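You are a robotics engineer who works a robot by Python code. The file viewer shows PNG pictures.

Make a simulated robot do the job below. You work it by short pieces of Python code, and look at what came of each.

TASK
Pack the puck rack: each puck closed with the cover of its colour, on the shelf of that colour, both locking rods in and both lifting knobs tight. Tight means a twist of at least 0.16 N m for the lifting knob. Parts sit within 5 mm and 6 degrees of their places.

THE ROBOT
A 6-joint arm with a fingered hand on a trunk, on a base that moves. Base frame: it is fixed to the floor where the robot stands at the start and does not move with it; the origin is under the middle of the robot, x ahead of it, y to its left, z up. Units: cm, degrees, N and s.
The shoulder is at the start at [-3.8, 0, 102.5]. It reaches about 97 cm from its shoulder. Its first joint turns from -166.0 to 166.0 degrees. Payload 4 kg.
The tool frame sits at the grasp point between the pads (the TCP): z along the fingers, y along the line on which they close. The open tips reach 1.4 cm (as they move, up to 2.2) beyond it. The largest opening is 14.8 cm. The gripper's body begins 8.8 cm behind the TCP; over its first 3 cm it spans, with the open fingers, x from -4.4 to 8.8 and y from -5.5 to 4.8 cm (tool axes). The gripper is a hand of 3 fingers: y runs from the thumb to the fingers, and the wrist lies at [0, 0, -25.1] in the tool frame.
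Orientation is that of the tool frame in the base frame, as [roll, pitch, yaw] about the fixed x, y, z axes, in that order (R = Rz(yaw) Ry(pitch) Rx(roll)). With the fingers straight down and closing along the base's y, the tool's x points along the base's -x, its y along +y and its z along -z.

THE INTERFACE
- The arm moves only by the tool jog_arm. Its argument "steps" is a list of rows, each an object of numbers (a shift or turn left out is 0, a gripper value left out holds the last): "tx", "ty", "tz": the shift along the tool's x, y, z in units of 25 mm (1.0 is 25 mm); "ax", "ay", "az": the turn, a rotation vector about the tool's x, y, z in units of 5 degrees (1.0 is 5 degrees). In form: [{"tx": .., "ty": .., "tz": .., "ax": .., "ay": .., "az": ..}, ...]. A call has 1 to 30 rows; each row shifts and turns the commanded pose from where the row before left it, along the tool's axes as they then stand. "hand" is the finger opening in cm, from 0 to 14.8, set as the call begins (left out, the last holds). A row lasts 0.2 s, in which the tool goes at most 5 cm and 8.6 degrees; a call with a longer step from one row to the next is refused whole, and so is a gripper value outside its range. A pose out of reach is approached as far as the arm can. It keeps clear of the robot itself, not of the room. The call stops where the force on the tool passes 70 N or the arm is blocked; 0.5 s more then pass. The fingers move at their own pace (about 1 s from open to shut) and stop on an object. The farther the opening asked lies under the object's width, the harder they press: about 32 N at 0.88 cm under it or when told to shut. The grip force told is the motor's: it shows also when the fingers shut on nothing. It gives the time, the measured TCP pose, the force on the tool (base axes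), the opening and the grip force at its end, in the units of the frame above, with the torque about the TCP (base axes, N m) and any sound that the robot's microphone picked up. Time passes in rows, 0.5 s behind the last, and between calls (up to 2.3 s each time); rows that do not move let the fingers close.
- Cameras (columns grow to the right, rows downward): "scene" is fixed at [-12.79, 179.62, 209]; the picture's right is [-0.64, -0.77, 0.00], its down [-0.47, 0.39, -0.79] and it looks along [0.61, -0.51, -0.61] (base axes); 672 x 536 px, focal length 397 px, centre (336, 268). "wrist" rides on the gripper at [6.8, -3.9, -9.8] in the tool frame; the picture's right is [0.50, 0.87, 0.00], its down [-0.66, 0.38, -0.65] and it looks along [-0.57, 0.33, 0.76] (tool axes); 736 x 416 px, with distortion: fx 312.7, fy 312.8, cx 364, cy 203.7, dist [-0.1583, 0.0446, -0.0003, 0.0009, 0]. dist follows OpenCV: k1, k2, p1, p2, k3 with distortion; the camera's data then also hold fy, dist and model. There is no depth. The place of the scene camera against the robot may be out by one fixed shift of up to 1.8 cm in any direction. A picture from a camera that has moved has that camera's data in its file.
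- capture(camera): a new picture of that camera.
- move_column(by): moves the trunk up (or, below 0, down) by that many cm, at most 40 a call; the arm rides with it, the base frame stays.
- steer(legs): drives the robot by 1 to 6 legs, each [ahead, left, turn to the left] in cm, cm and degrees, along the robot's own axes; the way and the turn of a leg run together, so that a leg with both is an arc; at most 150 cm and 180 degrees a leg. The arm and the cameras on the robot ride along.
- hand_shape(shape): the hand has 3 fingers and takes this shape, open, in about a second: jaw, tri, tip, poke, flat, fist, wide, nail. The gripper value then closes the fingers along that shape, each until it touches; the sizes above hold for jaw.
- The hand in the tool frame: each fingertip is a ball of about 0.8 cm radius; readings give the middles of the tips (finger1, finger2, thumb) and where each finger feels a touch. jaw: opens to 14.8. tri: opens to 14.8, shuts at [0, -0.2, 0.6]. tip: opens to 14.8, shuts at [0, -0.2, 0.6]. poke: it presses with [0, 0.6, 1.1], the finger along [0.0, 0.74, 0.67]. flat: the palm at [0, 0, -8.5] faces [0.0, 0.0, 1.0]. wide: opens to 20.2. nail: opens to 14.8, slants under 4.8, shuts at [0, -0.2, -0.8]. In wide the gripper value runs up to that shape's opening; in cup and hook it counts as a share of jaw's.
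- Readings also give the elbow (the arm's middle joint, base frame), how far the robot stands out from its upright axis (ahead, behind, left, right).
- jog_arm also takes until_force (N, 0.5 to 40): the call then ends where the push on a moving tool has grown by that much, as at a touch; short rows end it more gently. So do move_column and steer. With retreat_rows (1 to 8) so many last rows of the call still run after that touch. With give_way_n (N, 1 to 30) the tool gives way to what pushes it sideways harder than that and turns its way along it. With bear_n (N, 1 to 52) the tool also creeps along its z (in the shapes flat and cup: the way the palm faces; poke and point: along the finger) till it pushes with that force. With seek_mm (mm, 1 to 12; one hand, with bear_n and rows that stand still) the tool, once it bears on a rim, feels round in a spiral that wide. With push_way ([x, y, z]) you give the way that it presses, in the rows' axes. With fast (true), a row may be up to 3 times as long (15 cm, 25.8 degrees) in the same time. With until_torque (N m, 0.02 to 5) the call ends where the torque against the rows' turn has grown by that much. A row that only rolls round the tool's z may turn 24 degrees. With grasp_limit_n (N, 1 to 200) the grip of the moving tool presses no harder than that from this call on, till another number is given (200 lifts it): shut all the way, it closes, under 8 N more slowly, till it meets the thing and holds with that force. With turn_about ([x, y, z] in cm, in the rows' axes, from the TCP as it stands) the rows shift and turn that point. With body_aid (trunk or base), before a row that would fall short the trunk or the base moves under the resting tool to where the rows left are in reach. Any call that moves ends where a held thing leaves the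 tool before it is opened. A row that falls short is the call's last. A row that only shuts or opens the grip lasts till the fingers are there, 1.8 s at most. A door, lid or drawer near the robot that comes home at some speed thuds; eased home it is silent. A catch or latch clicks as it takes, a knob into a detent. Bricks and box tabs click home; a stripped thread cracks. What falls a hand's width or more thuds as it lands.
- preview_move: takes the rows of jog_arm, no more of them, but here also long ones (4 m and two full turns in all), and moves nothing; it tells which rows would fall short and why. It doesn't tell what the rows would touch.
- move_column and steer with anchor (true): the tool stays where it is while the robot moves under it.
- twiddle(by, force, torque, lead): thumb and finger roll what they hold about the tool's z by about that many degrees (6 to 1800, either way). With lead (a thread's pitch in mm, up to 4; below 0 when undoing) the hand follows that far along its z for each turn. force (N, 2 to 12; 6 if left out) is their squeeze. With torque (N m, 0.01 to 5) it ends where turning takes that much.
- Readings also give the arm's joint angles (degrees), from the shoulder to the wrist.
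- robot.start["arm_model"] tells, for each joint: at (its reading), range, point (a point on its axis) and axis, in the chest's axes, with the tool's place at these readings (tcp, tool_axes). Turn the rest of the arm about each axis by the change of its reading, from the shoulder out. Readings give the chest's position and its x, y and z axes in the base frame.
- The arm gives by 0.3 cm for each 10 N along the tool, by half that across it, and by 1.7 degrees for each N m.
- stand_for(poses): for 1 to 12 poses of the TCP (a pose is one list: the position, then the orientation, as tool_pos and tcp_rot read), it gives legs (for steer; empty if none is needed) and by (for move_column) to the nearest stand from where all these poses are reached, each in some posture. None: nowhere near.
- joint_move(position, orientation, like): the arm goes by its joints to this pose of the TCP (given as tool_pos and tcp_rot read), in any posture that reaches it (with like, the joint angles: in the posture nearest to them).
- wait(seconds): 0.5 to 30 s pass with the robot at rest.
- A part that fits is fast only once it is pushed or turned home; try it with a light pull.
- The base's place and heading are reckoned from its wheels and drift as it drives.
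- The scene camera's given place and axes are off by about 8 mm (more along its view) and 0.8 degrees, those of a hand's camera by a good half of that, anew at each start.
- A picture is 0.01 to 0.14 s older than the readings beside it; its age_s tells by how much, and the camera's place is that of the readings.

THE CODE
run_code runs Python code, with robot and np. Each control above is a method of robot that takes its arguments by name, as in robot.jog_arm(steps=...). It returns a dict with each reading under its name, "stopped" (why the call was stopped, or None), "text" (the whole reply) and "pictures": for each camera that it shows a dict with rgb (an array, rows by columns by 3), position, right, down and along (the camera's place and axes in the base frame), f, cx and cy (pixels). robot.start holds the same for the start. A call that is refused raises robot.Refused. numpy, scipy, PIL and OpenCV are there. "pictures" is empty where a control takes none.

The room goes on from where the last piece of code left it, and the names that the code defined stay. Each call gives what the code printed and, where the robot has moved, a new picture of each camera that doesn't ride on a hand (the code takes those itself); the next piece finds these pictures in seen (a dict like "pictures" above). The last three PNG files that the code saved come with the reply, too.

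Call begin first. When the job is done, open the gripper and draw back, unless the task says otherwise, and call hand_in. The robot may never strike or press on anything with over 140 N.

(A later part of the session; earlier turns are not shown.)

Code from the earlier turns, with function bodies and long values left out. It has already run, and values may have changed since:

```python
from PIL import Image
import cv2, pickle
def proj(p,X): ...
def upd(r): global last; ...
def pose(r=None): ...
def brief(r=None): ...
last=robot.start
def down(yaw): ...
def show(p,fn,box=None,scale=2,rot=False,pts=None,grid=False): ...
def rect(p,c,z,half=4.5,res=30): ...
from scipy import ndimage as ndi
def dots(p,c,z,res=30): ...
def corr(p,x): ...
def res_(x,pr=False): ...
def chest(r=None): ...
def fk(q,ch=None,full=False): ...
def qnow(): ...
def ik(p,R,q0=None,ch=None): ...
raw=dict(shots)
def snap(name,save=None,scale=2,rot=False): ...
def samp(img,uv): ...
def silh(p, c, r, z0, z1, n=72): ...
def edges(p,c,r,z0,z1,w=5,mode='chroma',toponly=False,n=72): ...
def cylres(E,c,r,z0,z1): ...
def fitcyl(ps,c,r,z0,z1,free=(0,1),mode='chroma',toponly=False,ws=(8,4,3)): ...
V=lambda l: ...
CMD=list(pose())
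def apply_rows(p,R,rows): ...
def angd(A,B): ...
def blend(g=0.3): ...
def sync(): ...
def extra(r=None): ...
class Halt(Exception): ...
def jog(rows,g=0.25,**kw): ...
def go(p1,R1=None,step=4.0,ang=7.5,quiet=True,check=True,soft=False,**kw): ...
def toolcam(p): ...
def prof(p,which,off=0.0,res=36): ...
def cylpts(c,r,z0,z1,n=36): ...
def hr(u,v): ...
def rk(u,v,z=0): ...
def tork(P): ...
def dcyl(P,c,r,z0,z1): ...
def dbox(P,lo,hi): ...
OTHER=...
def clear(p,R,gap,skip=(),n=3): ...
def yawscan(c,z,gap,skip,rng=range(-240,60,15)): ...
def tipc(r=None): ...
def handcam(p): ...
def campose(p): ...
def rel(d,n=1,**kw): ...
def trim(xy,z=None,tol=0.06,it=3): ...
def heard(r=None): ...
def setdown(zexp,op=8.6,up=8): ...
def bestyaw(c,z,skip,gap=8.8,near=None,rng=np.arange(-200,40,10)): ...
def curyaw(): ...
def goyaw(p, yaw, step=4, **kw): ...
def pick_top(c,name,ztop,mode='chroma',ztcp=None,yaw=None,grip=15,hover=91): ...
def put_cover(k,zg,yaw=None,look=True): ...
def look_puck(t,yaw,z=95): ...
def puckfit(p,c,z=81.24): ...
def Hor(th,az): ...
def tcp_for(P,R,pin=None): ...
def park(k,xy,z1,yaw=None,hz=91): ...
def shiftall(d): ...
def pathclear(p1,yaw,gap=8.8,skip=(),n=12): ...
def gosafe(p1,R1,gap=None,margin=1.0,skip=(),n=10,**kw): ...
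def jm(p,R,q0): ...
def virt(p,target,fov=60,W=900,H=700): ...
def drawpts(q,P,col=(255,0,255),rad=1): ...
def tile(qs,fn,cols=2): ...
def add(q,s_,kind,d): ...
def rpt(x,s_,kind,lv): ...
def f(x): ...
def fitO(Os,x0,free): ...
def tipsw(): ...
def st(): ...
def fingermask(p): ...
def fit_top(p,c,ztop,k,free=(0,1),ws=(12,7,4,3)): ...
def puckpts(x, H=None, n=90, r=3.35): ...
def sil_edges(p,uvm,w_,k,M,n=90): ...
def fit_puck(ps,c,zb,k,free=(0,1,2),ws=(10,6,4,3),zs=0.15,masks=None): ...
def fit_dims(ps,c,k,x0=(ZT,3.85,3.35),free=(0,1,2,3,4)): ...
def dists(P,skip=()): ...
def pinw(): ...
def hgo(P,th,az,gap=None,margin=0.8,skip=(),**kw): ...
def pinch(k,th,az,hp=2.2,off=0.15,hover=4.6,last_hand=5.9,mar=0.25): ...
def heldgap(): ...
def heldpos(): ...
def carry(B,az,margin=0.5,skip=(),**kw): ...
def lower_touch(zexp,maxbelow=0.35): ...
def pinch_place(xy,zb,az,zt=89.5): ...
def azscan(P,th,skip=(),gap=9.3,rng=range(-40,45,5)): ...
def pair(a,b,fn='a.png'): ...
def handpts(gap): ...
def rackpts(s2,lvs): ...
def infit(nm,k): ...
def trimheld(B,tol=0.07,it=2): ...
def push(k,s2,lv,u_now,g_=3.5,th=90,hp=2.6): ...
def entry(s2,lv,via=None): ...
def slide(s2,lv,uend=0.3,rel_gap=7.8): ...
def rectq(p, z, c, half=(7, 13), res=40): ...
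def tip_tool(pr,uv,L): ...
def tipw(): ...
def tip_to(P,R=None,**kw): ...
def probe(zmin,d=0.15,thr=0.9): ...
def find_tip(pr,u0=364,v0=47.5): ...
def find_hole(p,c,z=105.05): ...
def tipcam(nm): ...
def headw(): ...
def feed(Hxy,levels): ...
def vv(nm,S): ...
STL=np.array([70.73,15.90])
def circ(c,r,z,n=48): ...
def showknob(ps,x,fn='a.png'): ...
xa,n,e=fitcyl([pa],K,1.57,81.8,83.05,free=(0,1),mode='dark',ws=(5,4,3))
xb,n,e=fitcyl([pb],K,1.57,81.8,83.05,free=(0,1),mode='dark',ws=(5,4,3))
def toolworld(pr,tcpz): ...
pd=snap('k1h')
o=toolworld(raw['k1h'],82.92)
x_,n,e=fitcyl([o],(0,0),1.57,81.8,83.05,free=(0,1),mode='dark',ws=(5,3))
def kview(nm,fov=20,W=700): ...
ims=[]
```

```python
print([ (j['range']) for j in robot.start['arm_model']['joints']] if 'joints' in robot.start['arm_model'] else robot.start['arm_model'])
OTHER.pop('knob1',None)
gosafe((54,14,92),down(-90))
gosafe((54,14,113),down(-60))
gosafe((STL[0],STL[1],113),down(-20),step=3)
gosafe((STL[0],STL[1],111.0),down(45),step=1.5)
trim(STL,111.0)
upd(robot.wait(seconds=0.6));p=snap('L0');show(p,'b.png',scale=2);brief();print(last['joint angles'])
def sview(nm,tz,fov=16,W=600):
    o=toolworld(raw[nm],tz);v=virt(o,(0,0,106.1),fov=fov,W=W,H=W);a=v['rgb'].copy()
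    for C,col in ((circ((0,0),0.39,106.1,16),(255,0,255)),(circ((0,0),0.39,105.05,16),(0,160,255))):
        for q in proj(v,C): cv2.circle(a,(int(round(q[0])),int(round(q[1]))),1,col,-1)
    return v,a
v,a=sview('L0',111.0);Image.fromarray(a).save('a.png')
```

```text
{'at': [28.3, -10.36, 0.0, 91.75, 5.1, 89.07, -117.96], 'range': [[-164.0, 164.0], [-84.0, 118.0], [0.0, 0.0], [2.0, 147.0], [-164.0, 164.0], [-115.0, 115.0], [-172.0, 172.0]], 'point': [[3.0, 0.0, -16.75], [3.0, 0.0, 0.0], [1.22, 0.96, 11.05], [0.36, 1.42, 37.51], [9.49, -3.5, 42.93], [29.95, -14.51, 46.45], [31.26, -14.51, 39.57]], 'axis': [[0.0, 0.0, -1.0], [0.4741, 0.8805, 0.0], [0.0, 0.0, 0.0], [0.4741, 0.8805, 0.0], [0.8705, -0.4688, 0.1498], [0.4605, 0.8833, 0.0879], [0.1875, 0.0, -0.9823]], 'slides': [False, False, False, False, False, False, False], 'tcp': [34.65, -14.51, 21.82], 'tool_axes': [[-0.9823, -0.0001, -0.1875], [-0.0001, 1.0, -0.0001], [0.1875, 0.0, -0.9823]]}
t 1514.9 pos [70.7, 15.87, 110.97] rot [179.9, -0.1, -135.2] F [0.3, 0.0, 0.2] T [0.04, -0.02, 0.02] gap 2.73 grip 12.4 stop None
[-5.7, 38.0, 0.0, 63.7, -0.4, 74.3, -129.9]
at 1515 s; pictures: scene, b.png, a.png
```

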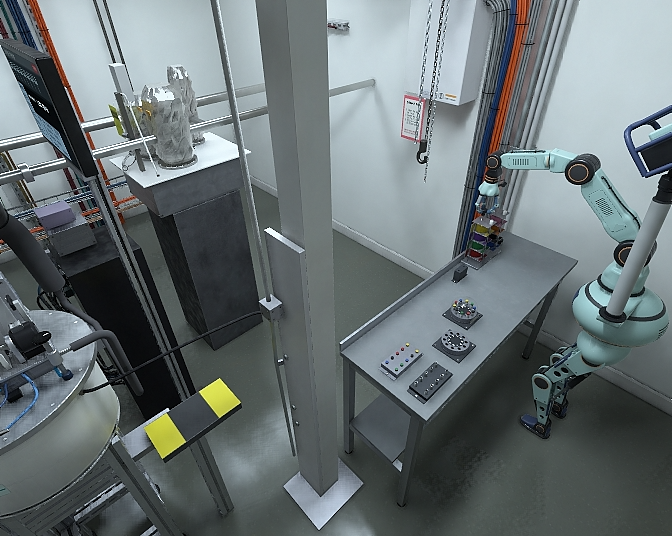

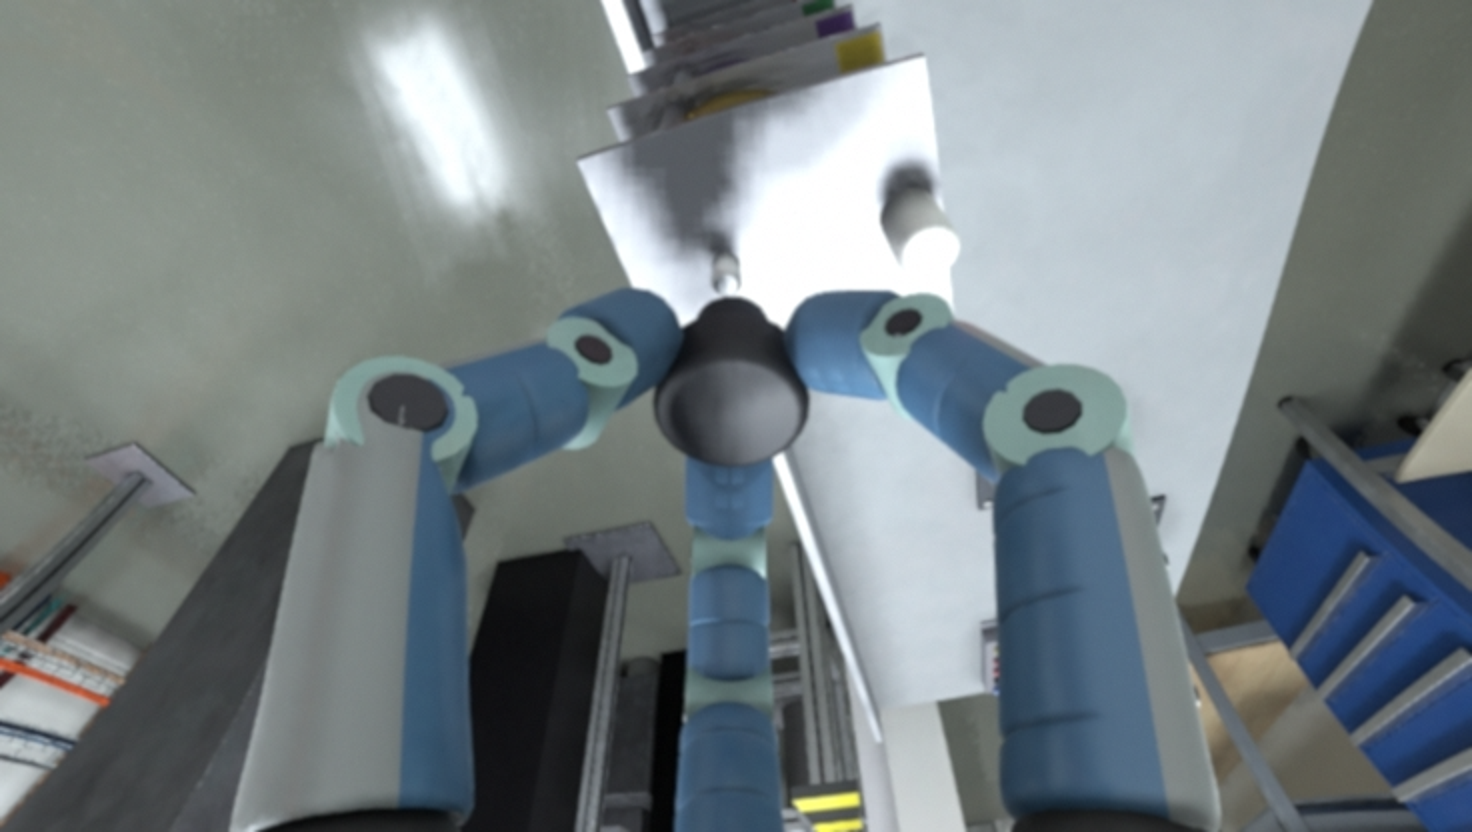

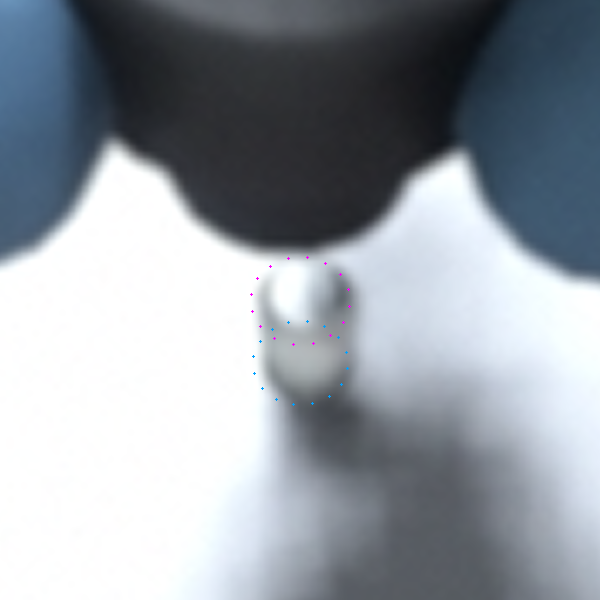

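```python
F_=np.diag([1,-1,-1.])
dt=F_@(v['right']*0.08);dw=CMD[1]@dt;print(dw)
jog([{}],hand=1.8,grasp_limit_n=14,g=0)
rel([dw[0],dw[1],-1.3],n=3,g=0)
upd(robot.wait(seconds=0.6));p=snap('L1');v1,a1=sview('L1',pose()[0][2])
def probez(zmin,d=0.1,thr=1.5):
    r=upd(robot.wait(seconds=0.8));f0=r['mean force'][2]
    while pose()[0][2]>zmin:
        r=jog([dict(tz=d/2.5),{},{},{}],g=0)
        print('  ',r['tool_pos'],r['mean force'],r['torque'],heard())
        if r['mean force'][2]>f0+thr: return True
    return False
print(probez(107.6))
p=snap('L2');v2,a2=sview('L2',pose()[0][2])
Image.fromarray(np.hstack([a1,a2])).save('a.png');brief()
```

```text
[ 0.08 -0.02 -0.  ]
   [70.75, 15.94, 109.78] [-0.17, 0.22, -0.28] [0.03, 0.0, 0.01] []
   [70.75, 15.97, 109.56] [-0.01, -0.27, -0.18] [-0.01, -0.01, -0.01] []
   [70.8, 15.88, 109.51] [0.49, -0.13, -0.12] [-0.03, -0.02, 0.0] []
   [70.76, 15.88, 109.35] [0.2, -0.4, 0.1] [-0.03, 0.01, 0.03] []
   [70.85, 15.86, 109.22] [-0.16, -0.06, -0.2] [0.02, 0.01, 0.02] []
   [70.75, 15.96, 109.1] [0.15, -0.15, -0.28] [0.01, 0.0, -0.04] []
   [70.82, 15.88, 109.09] [-0.32, 0.1, -0.1] [0.02, 0.03, 0.01] []
   [70.77, 15.96, 108.98] [0.23, 0.06, -0.36] [-0.02, -0.03, 0.03] []
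   [70.83, 15.82, 108.74] [0.36, 0.14, 0.1] [0.0, 0.01, 0.0] []
   [70.84, 15.82, 108.75] [-0.29, -0.04, -0.36] [0.01, -0.01, -0.01] []
   [70.78, 15.88, 108.74] [-0.11, -0.12, 0.14] [0.01, -0.02, -0.02] []
   [70.76, 15.8, 108.52] [-0.18, -0.79, 0.13] [-0.06, 0.01, -0.01] []
   [70.82, 15.75, 108.55] [-0.09, -0.85, -0.34] [0.01, 0.01, 0.02] []
   [70.69, 15.79, 108.32] [-1.36, -1.43, -0.4] [-0.01, 0.0, -0.03] []
   [70.69, 15.79, 108.32] [-1.98, -1.67, -0.14] [-0.02, -0.03, 0.0] []
   [70.69, 15.79, 108.29] [-2.31, -2.18, 3.5] [-0.02, -0.03, -0.01] []
True
t 1532.0 pos [70.69, 15.79, 108.29] rot [180.0, -0.1, -135.2] F [-1.8, -3.0, 3.3] T [-0.02, -0.03, -0.01] gap 2.77 grip 14.1 stop None
at 1532 s; pictures: scene, a.png
```

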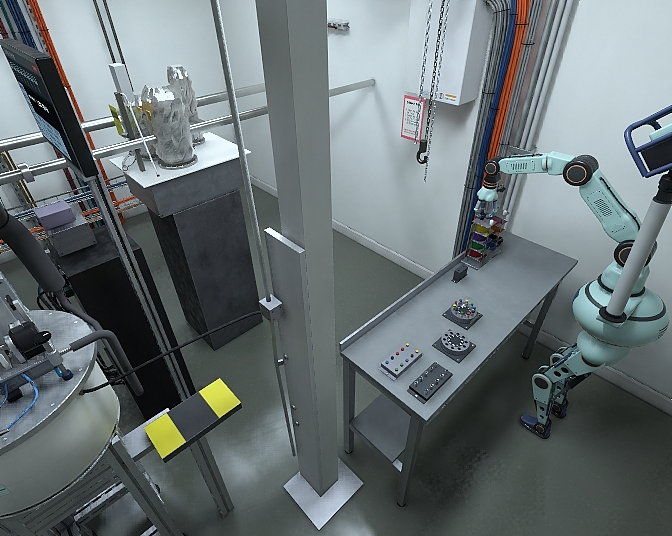

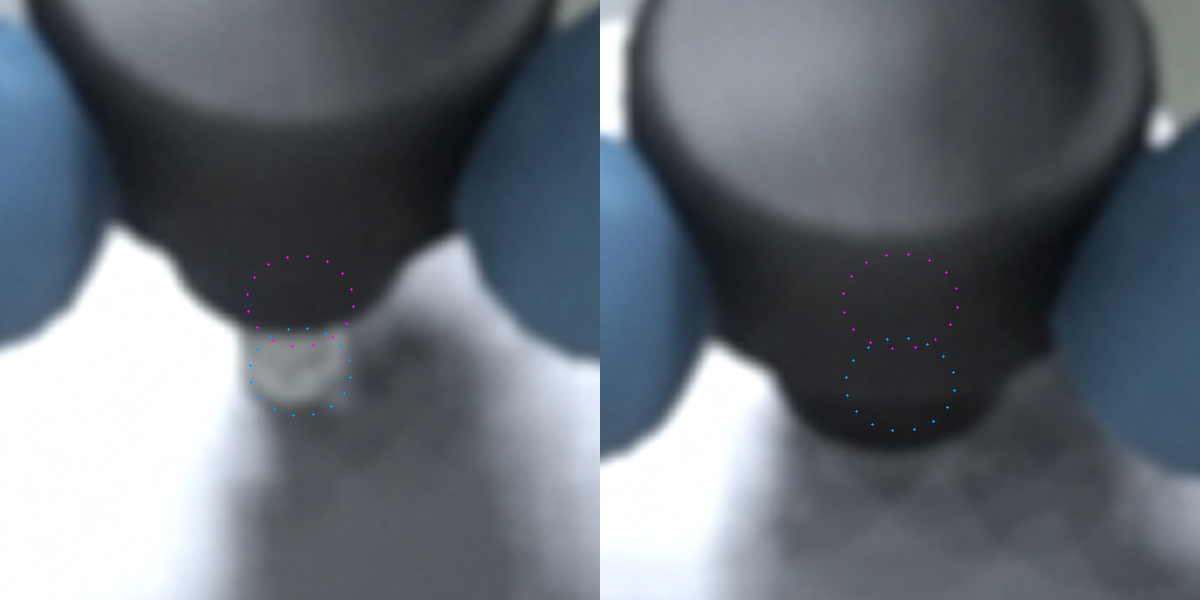

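```python
rel([-0.04,-0.04,0],g=0)
r=upd(robot.wait(seconds=1));print(r['mean force'],r['torque'])
def turn(deg,step=10,**kw):
    n=int(np.ceil(abs(deg)/step));r=jog([dict(az=deg/n/5)]*n,g=0,**kw)
    print(r['tool_pos'],'yaw',round(curyaw(),1),'j7',r['joint angles'][6],r['wrist_force'],r['torque'],r['finger_gap'],r['stopped'],heard());return r
for i in range(3):
    r=turn(90,bear_n=4,until_torque=0.12)
    if r['stopped']: break
print(r['text'])
p=snap('L3');show(p,'a.png',scale=2)
```

```text
[0.33, -1.98, 3.62] [-0.01, -0.04, 0.05]
[70.7, 16.01, 108.22] yaw -45.0 j7 -39.9 [-1.4, 0.0, 3.0] [-0.01, 0.07, 0.05] 2.8 None []
[70.75, 15.99, 108.17] yaw -135.1 j7 50.1 [0.1, 2.4, 3.8] [0.03, 0.05, 0.07] 2.78 None []
[70.82, 15.92, 108.17] yaw -225.1 j7 140.0 [1.5, 0.2, 4.4] [0.02, -0.04, 0.04] 2.78 None []
t: 1540.1
tool_pos: [70.82, 15.92, 108.17]
tcp_rot: [180.0, -0.1, -45.1]
wrist_force: [1.5, 0.2, 4.4]
torque: [0.02, -0.04, 0.04]
finger_gap: 2.78
grip_force: 13.7
shape: tip
fingertips: [[1.66, 1.16, 0.56], [-1.88, 1.2, 0.5], [-0.06, -2.01, 0.6]]
touch: [[1.28, 0.94, 0.55], [-1.37, 0.79, 0.58], [0.01, -1.47, 0.6]]
joint angles: [-5.7, 39.2, 0.0, 66.3, -0.5, 70.3, 140.0]
elbow: [37.04, 12.83, 141.53]
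joints allow a turn about the tool's z of: [30.0, -310.0]
trunk travel left (down, up): [-31.4, 0.3]
robot x, y, heading: [9.23, 10.99, -0.9]
stands out: [71.9, 26.0, 34.4, 26.0]
chest position: [5.7, 10.85, 116.89]
chest axes: [[0.9973, -0.0156, -0.0723], [0.0157, 0.9999, -0.0002], [0.0723, -0.001, 0.9974]]
at 1540 s; pictures: scene, a.png
```

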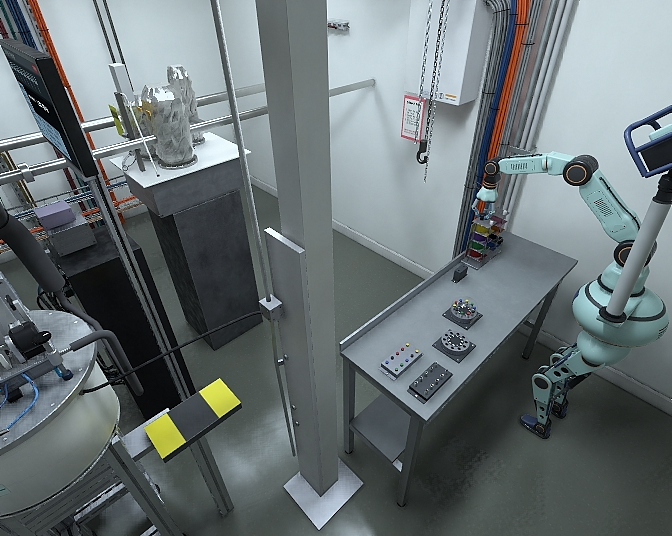

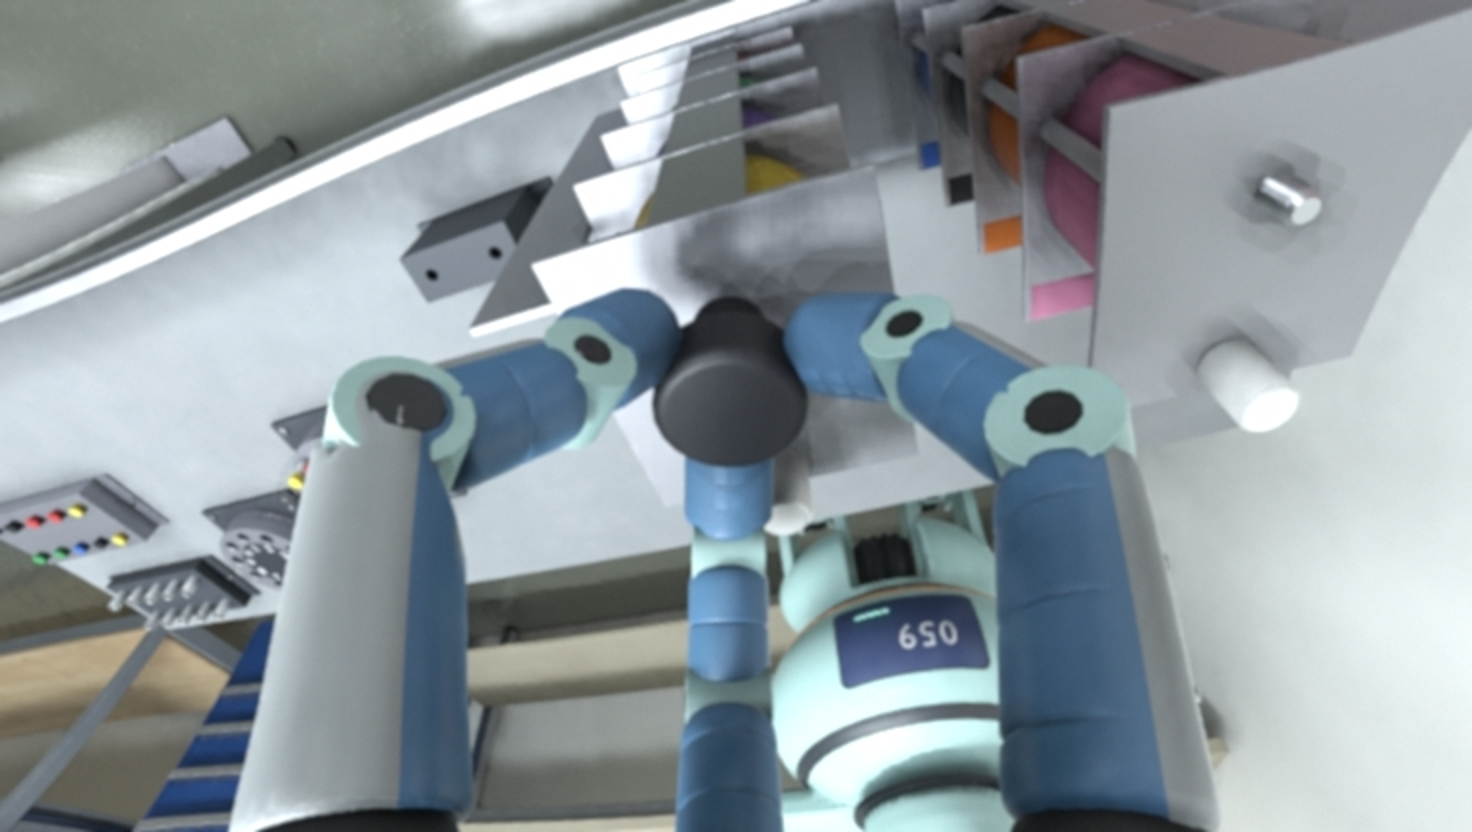

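```python
for i in range(3):
    r=jog([dict(tz=-0.1/2.5),{},{},{}],g=0);print(r['tool_pos'],r['mean force'],r['torque'])
    if r['mean force'][2]<-2.5: break
print([clear(np.array([70.75,15.92,108.0]),down(y),4.0,skip=('stud1','shL4'),n=1) for y in range(-220,60,20)])
```

```text
[70.8, 15.92, 108.19] [2.58, 0.0, 1.77] [0.02, -0.03, 0.03]
[70.81, 15.93, 108.2] [2.2, -1.16, 0.09] [0.0, 0.01, 0.01]
[70.79, 15.92, 108.22] [3.59, -0.71, -1.94] [0.03, 0.0, 0.01]
[[(0.39, 'rodL', 'f2')], [(0.31, 'rodL', 'f2')], [(1.06, 'rodL', 'f2')], [(1.55, 'back1', 'f1')], [(1.55, 'back1', 'f1')], [(1.34, 'rodL', 't')], [(0.61, 'rodL', 't')], [(0.54, 'rodL', 't')], [(1.18, 'rodL', 't')], [(1.55, 'back1', 'f2')], [(1.55, 'back1', 'f2')], [(1.24, 'rodL', 'f1')], [(0.39, 'rodL', 'f1')], [(0.31, 'rodL', 'f1')]]
at 1543 s; pictures: scene
```

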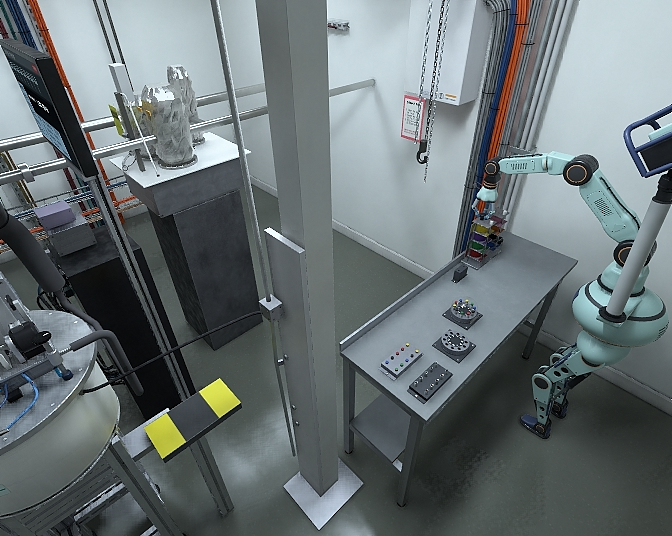

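```python
jog([dict(tz=0.1/2.5)],g=0)
def regrip(S,z,yaw=70,lim=14):
    jog([{},{}],hand=3.2,g=0);jog([{},{}],hand=3.9,g=0)
    r=rel([0,0,2.0],n=2,until_force=4)
    if r['stopped']: raise Halt(r['stopped'])
    y0=-last['joint angles'][6]+JOFF
    deg=y0-yaw;n=int(np.ceil(abs(deg)/20));jog([dict(az=deg/n/5)]*n)
    go((S[0],S[1],z+2.0),down(yaw));trim(S,z+2.0,tol=0.08,it=2)
    r=go((S[0],S[1],z),down(yaw),step=0.7,until_force=3)
    for h in (3.3,2.9,1.8): r=jog([{},{},{}],hand=h,grasp_limit_n=lim,g=0)
    print('grip',r['tool_pos'],r['finger_gap'],r['grip_force'],r['touch'],r['mean force'],r['torque'])
JOFF=-85.0
SLc=np.array([70.77,15.92])
regrip(SLc,108.15)
for i in range(4):
    r=turn(80,bear_n=3,until_torque=0.10)
    if r['stopped']: break
p=snap('L4');show(p,'a.png',scale=1)
```

```text
grip [70.67, 15.98, 108.2] 3.08 9.5 [[1.31, 0.79, 0.55], [-1.35, 0.81, 0.61], [0.03, -1.59, 0.49]] [0.23, 0.58, -0.2] [0.0, -0.02, 0.04]
[70.76, 15.96, 108.03] yaw -10.4 j7 -74.7 [0.6, 0.3, 1.6] [0.01, -0.01, -0.02] 3.11 None []
[70.75, 15.96, 108.0] yaw -90.5 j7 5.5 [-0.1, -0.4, 3.2] [0.03, 0.0, 0.0] 3.11 None []
[70.73, 16.02, 107.9] yaw -170.2 j7 85.2 [-0.4, 0.4, 2.7] [-0.02, -0.02, 0.05] 3.13 None []
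[70.73, 16.01, 107.88] yaw -250.3 j7 165.3 [-0.6, 0.9, 2.8] [0.02, 0.0, 0.03] 3.13 None []
at 1563 s; pictures: scene, a.png
```

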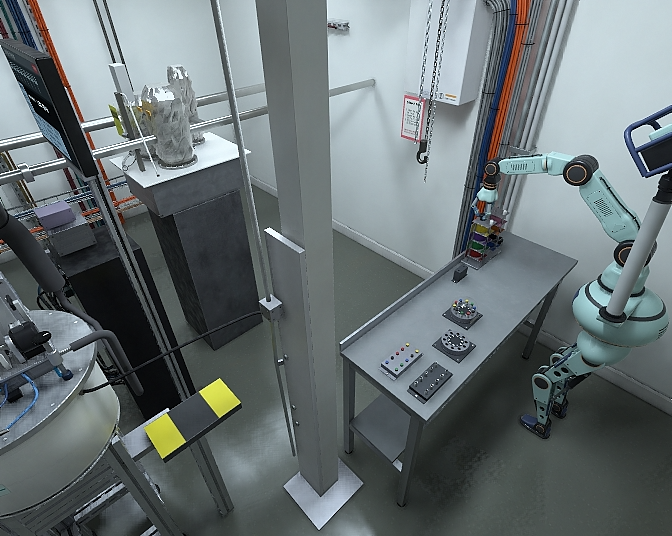

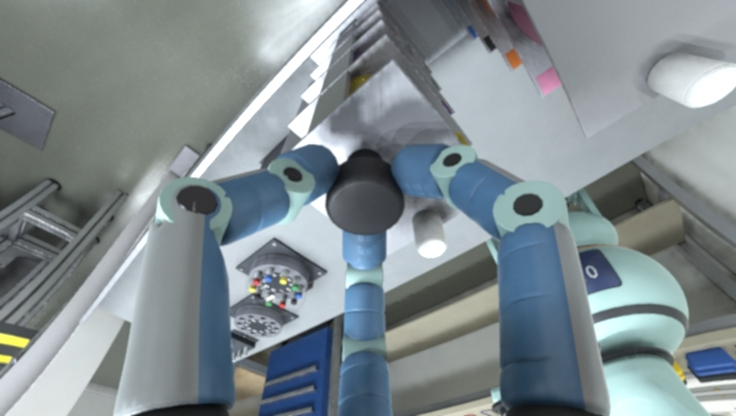

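```python
SLc=np.array([70.74,15.97])
for k in range(2):
    regrip(SLc,107.95 if k==0 else 107.9,lim=18)
    jog([{},{}],hand=0,g=0);print(last['grip_force'],last['finger_gap'])
    for i in range(4):
        r=turn(80,step=6,bear_n=3,until_torque=0.10)
        if r['stopped']: break
    if r['stopped']: break
print(r['text'])
p=snap('L5');show(p,'a.png',scale=1)
```

```text
grip [70.68, 16.07, 107.84] 3.26 17.9 [[1.41, 0.76, 0.57], [-1.33, 0.81, 0.52], [0.04, -1.68, 0.51]] [-0.06, 0.46, -0.22] [0.02, -0.01, 0.02]
17.4 3.26
[70.72, 16.03, 107.79] yaw -9.9 j7 -75.0 [2.8, -0.8, 2.8] [0.0, -0.02, 0.03] 3.26 None []
[70.9, 15.89, 108.03] yaw -90.1 j7 5.2 [-0.5, -2.5, 3.8] [0.01, 0.04, 0.03] 3.26 None []
[70.88, 15.93, 108.0] yaw -170.0 j7 85.2 [-1.9, -1.8, 2.6] [0.0, 0.0, 0.04] 3.27 None []
[70.72, 15.97, 107.71] yaw -250.0 j7 165.1 [0.5, -1.4, 2.8] [0.03, 0.04, 0.05] 3.27 None []
grip [70.62, 16.03, 107.88] 3.23 18.0 [[1.39, 0.8, 0.52], [-1.31, 0.77, 0.52], [0.05, -1.56, 0.49]] [-0.16, -0.47, -0.28] [-0.01, 0.03, 0.0]
17.6 3.23
[70.71, 15.9, 107.79] yaw -9.9 j7 -75.1 [1.2, -0.4, 4.2] [-0.04, 0.01, -0.01] 3.26 None []
[70.71, 15.88, 107.77] yaw -89.8 j7 4.9 [0.3, -2.7, 3.0] [-0.01, 0.0, 0.08] 3.26 None []
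[70.7, 15.87, 107.74] yaw -169.8 j7 84.9 [-1.5, -1.8, 2.7] [-0.04, -0.02, 0.08] 3.29 None []
[70.72, 16.01, 107.73] yaw -249.6 j7 164.6 [-0.4, -0.9, 2.7] [-0.02, 0.01, 0.02] 3.29 None []
t: 1615.2
tool_pos: [70.72, 16.01, 107.73]
tcp_rot: [-179.9, 0.0, -69.6]
wrist_force: [-0.4, -0.9, 2.7]
torque: [-0.02, 0.01, 0.02]
finger_gap: 3.29
grip_force: 18.3
shape: tip
fingertips: [[1.81, 0.98, 0.48], [-1.64, 1.0, 0.46], [0.04, -2.1, 0.42]]
touch: [[1.47, 0.76, 0.51], [-1.28, 0.84, 0.44], [0.01, -1.62, 0.55]]
joint angles: [-5.7, 39.4, 0.0, 66.8, -0.4, 69.7, 164.6]
elbow: [37.1, 13.09, 141.19]
joints allow a turn about the tool's z of: [0.0, -330.0]
trunk travel left (down, up): [-31.4, 0.3]
robot x, y, heading: [9.24, 11.0, -0.9]
stands out: [70.0, 26.0, 34.3, 26.0]
chest position: [5.68, 10.8, 116.9]
chest axes: [[0.9973, -0.0155, -0.0721], [0.0156, 0.9999, 0.0001], [0.0721, -0.0012, 0.9974]]
at 1615 s; pictures: scene, a.png
```

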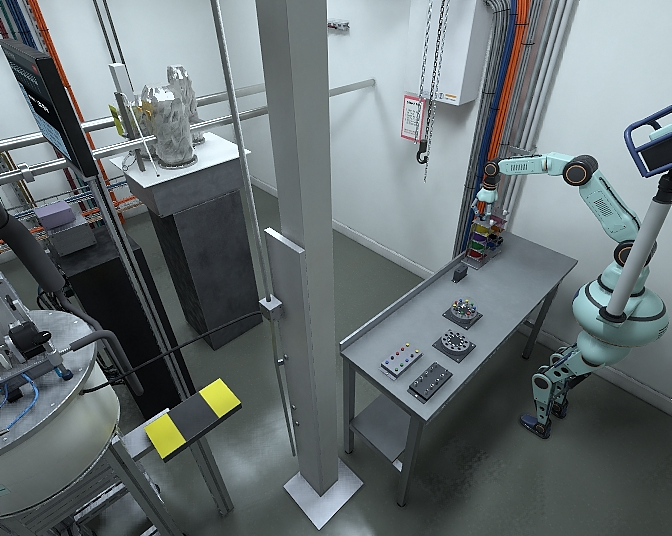

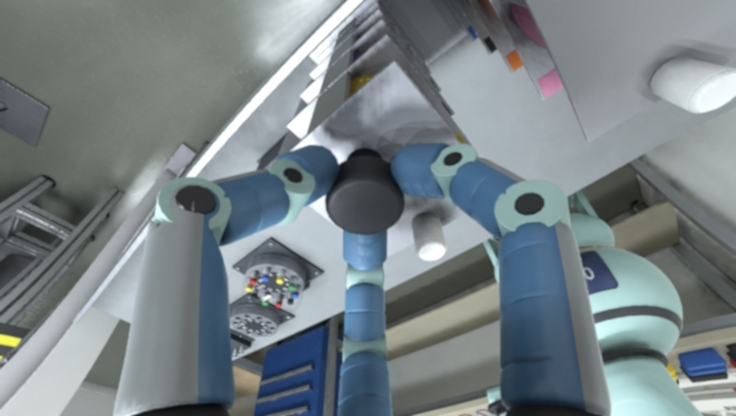

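```python
regrip(SLc,107.85,lim=18)
jog([{},{}],hand=0,g=0);print(last['grip_force'],last['finger_gap'])
for i in range(8):
    r=turn(40,step=5,bear_n=3,until_torque=0.10)
    if r['stopped']: break
print(r['text'])
p=snap('L6');v,a=sview('L6',pose()[0][2],fov=24);Image.fromarray(a).save('a.png')
```

```text
grip [70.83, 16.08, 107.7] 3.41 17.9 [[1.4, 0.81, 0.48], [-1.29, 0.79, 0.41], [0.03, -1.48, 0.36]] [-0.17, 0.46, -0.09] [0.01, -0.01, 0.0]
17.8 3.41
[70.7, 15.98, 107.73] yaw 30.3 j7 -115.3 [0.6, -1.9, 3.4] [0.02, 0.0, 0.02] 3.41 None []
[70.82, 16.01, 107.81] yaw -9.9 j7 -75.3 [-1.0, -1.1, 2.8] [-0.02, 0.02, 0.03] 3.45 None []
[70.78, 15.99, 107.79] yaw -49.6 j7 -35.3 [-1.8, -1.3, 4.8] [-0.02, -0.05, 0.06] 3.47 None []
[70.69, 15.83, 107.56] yaw -89.9 j7 4.9 [-1.8, -3.2, 2.2] [0.0, -0.05, 0.07] 3.42 None []
[70.69, 15.94, 107.66] yaw -129.5 j7 44.4 [0.1, 0.4, 0.0] [-0.05, -0.04, 0.12] 3.42 stopped in row 8: the torque grew by the amount asked; the commanded pose is now the measured one []
t: 1639.1
tool_pos: [70.69, 15.94, 107.66]
tcp_rot: [-179.9, 0.0, 50.5]
wrist_force: [0.1, 0.4, 0.0]
torque: [-0.05, -0.04, 0.12]
finger_gap: 3.42
grip_force: 17.7
shape: tip
fingertips: [[1.96, 1.03, 0.44], [-1.77, 1.07, 0.4], [-0.03, -2.05, 0.31]]
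touch: [[1.45, 0.81, 0.35], [-1.24, 0.91, 0.45], [0.12, -1.52, 0.41]]
joint angles: [-5.7, 39.2, 0.0, 67.1, -0.4, 69.5, 44.4]
elbow: [37.2, 13.02, 141.32]
joints allow a turn about the tool's z of: [120.0, -210.0]
trunk travel left (down, up): [-31.4, 0.3]
robot x, y, heading: [9.24, 11.0, -0.9]
stands out: [67.5, 26.0, 34.3, 26.0]
chest position: [5.72, 10.89, 116.95]
chest axes: [[0.9973, -0.0156, -0.0722], [0.0156, 0.9999, 0.0], [0.0722, -0.0012, 0.9974]]
stopped in row 8: the torque grew by the amount asked; the commanded pose is now the measured one
at 1639 s; pictures: scene, a.png
```

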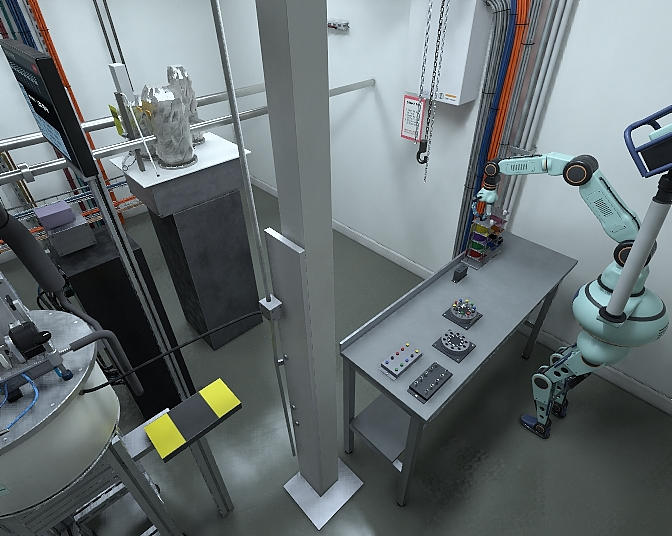

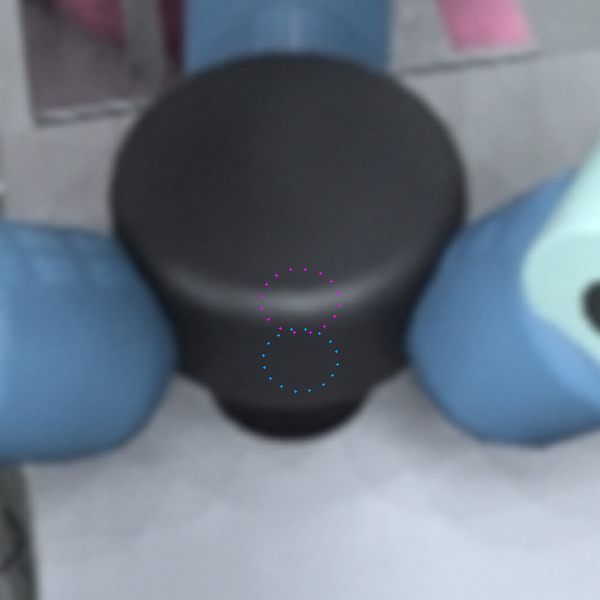

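```python
def tq(n=5):
    T=[]
    for i in range(n):
        r=upd(robot.wait(seconds=0.5));T.append(r['torque'])
    return np.mean(T,0)
def tighten(goal=0.23,step=2,n=20):
    for i in range(n):
        r=jog([dict(az=step/5)],g=0);t0=r['torque'][2];h=heard()
        T=tq(4);print(i,'j7',last['joint angles'][6],t0,np.round(T,3),last['mean force'],last['finger_gap'],h,heard())
        if T[2]>=goal or t0>goal+0.09: return True
    return False
print(tq())
print(tighten(n=10))
```

```text
[-0.   -0.02  0.18]
0 j7 46.4 0.18 [ 0.01 -0.01  0.19] [0.13, 0.55, 2.69] 3.42 [] []
1 j7 48.0 0.19 [0.   0.01 0.2 ] [-1.15, 1.51, 3.03] 3.43 [] []
2 j7 50.3 0.22 [0.01 0.01 0.21] [-1.9, 1.86, 2.38] 3.32 [] []
3 j7 52.2 0.22 [-0.03  0.    0.23] [0.52, 0.85, 2.59] 3.39 [] []
True
at 1652 s; pictures: scene
```

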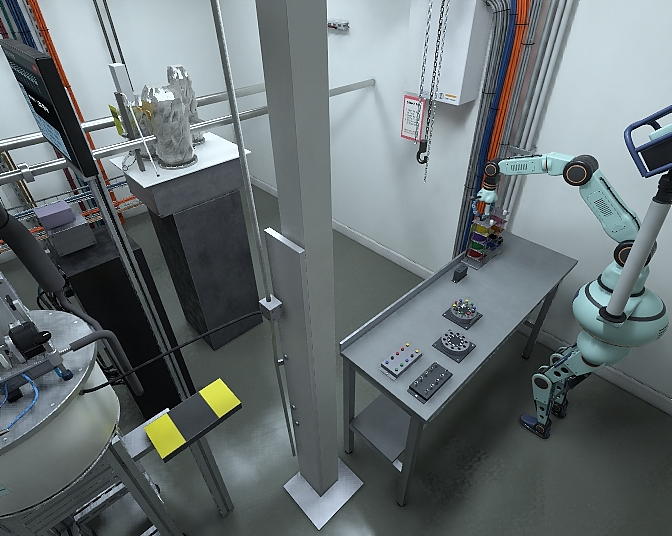

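```python
print(tighten(goal=0.255,n=4));print(tq(8))
jog([{},{}],hand=3.4,g=0);jog([{},{}],hand=4.0,g=0)
print('free',tq(6),last['finger_gap'])
sync();r=rel([0,0,3.0],n=3,until_force=4);print(r['stopped'])
OTHER['knobL']=((70.75,15.95),1.6,108.2)
goyaw((70.7,15.9,113),-30)
go((60,11,111),down(-30),hand=6)
upd(robot.wait(seconds=0.6));p=snap('L7');show(p,'b.png',scale=2,rot=True)
v=virt(p,(70.75,15.95,106.3),fov=25,W=700,H=600);Image.fromarray(v['rgb']).save('a.png')
```

```text
0 j7 54.2 0.28 [-0.03  0.01  0.27] [-1.55, 1.37, -0.01] 3.39 [] []
True
[-0.01  0.02  0.27]
free [-0.   -0.   -0.01] 3.94
None
at 1670 s; pictures: scene, b.png, a.png
```

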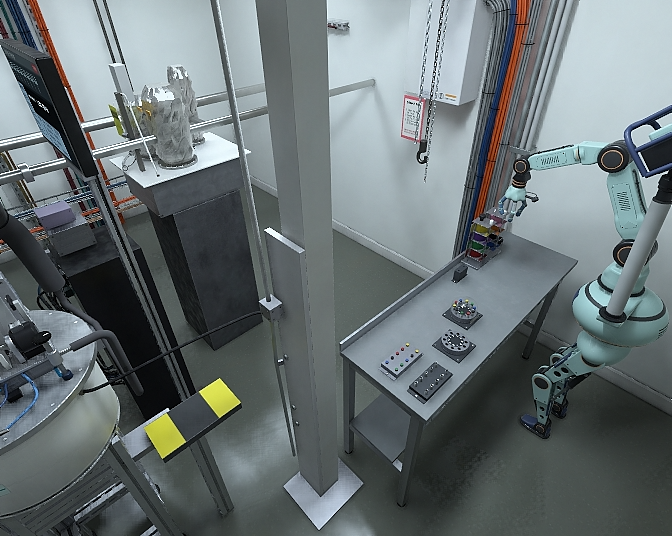

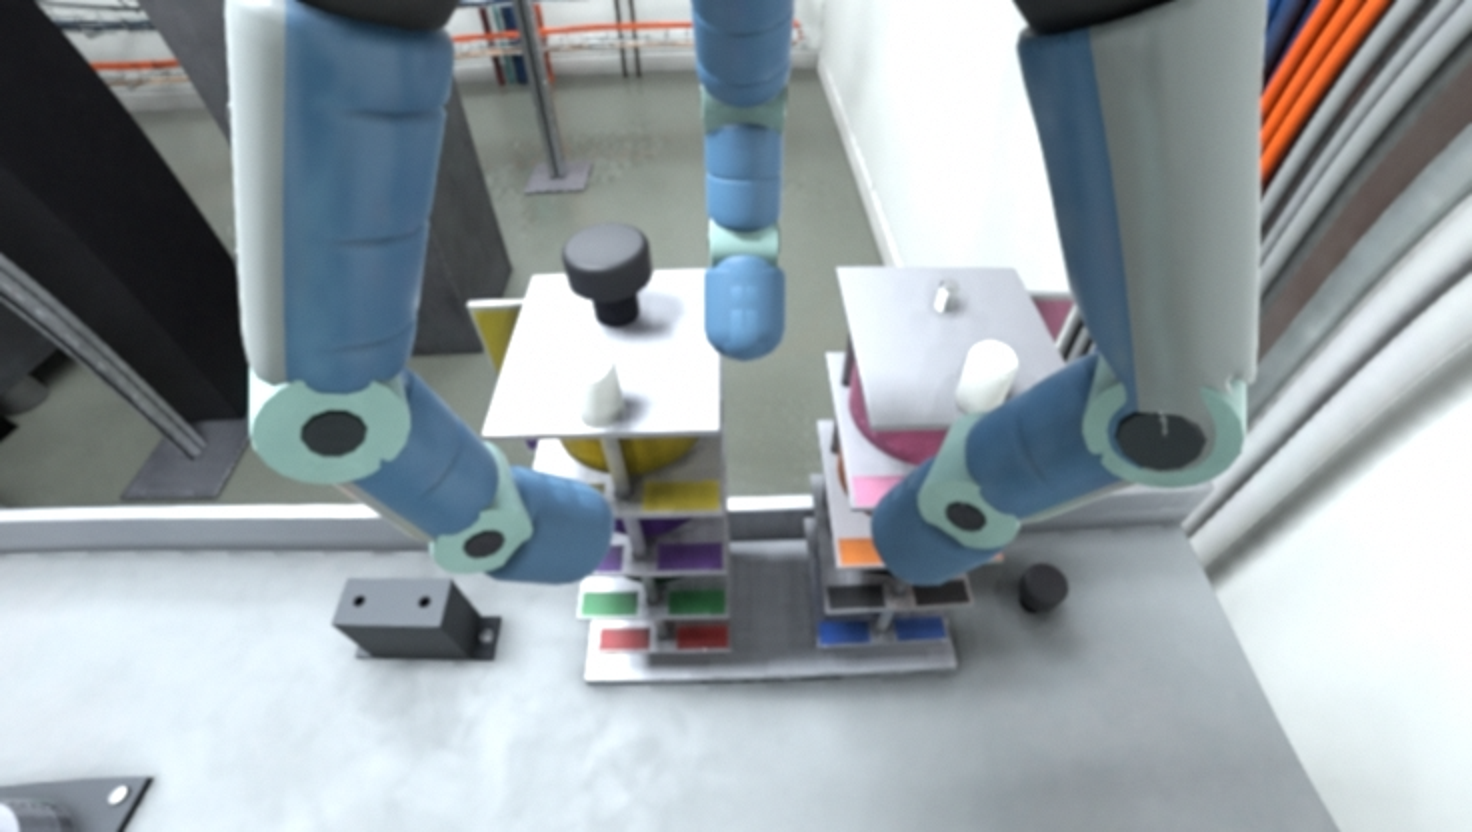

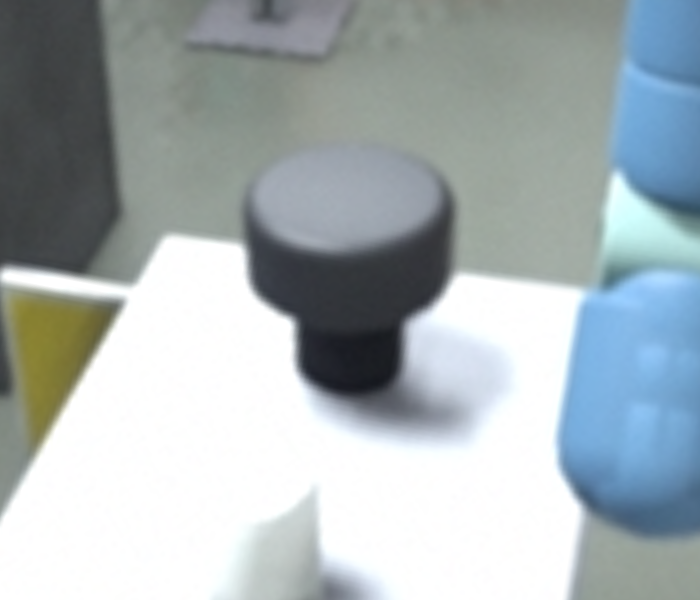

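```python
gosafe((56,-4,111),down(-30))
gosafe((57,-13,96),down(-20))
upd(robot.wait(seconds=0.6));q1=snap('k2a')
gosafe((62,-12,90),down(0))
upd(robot.wait(seconds=0.6));q2=snap('k2b')
x2,n,e=fitcyl([q1,q2],(69.3,-9.5),1.57,81.8,83.05,free=(0,1),mode='dark',ws=(8,5,3));print(x2,n,e)
showknob((q1,q2),x2)
def line(a,b,n=15): return np.linspace(a,b,n)
P=np.vstack([line((76,-24,80.1),(76,-2,80.1)),line((76,-24,85),(76,-2,85)),line(rk(6.5,-13.49,84),rk(6.5,-13.49,105)),line(rk(-1,-10.49,85.05),rk(8,-10.49,85.05)),line(rk(-1,-10.49,90.05),rk(8,-10.49,90.05))])
show(q1,'b.png',scale=2,rot=True,pts=proj(q1,P));show(q2,'c.png',scale=2,rot=True,pts=proj(q2,P))
```

```text
[69.78 -9.51  1.57 81.8  83.05] 62 0.4803455923975195
at 1675 s; pictures: scene, a.png, b.png, c.png
```

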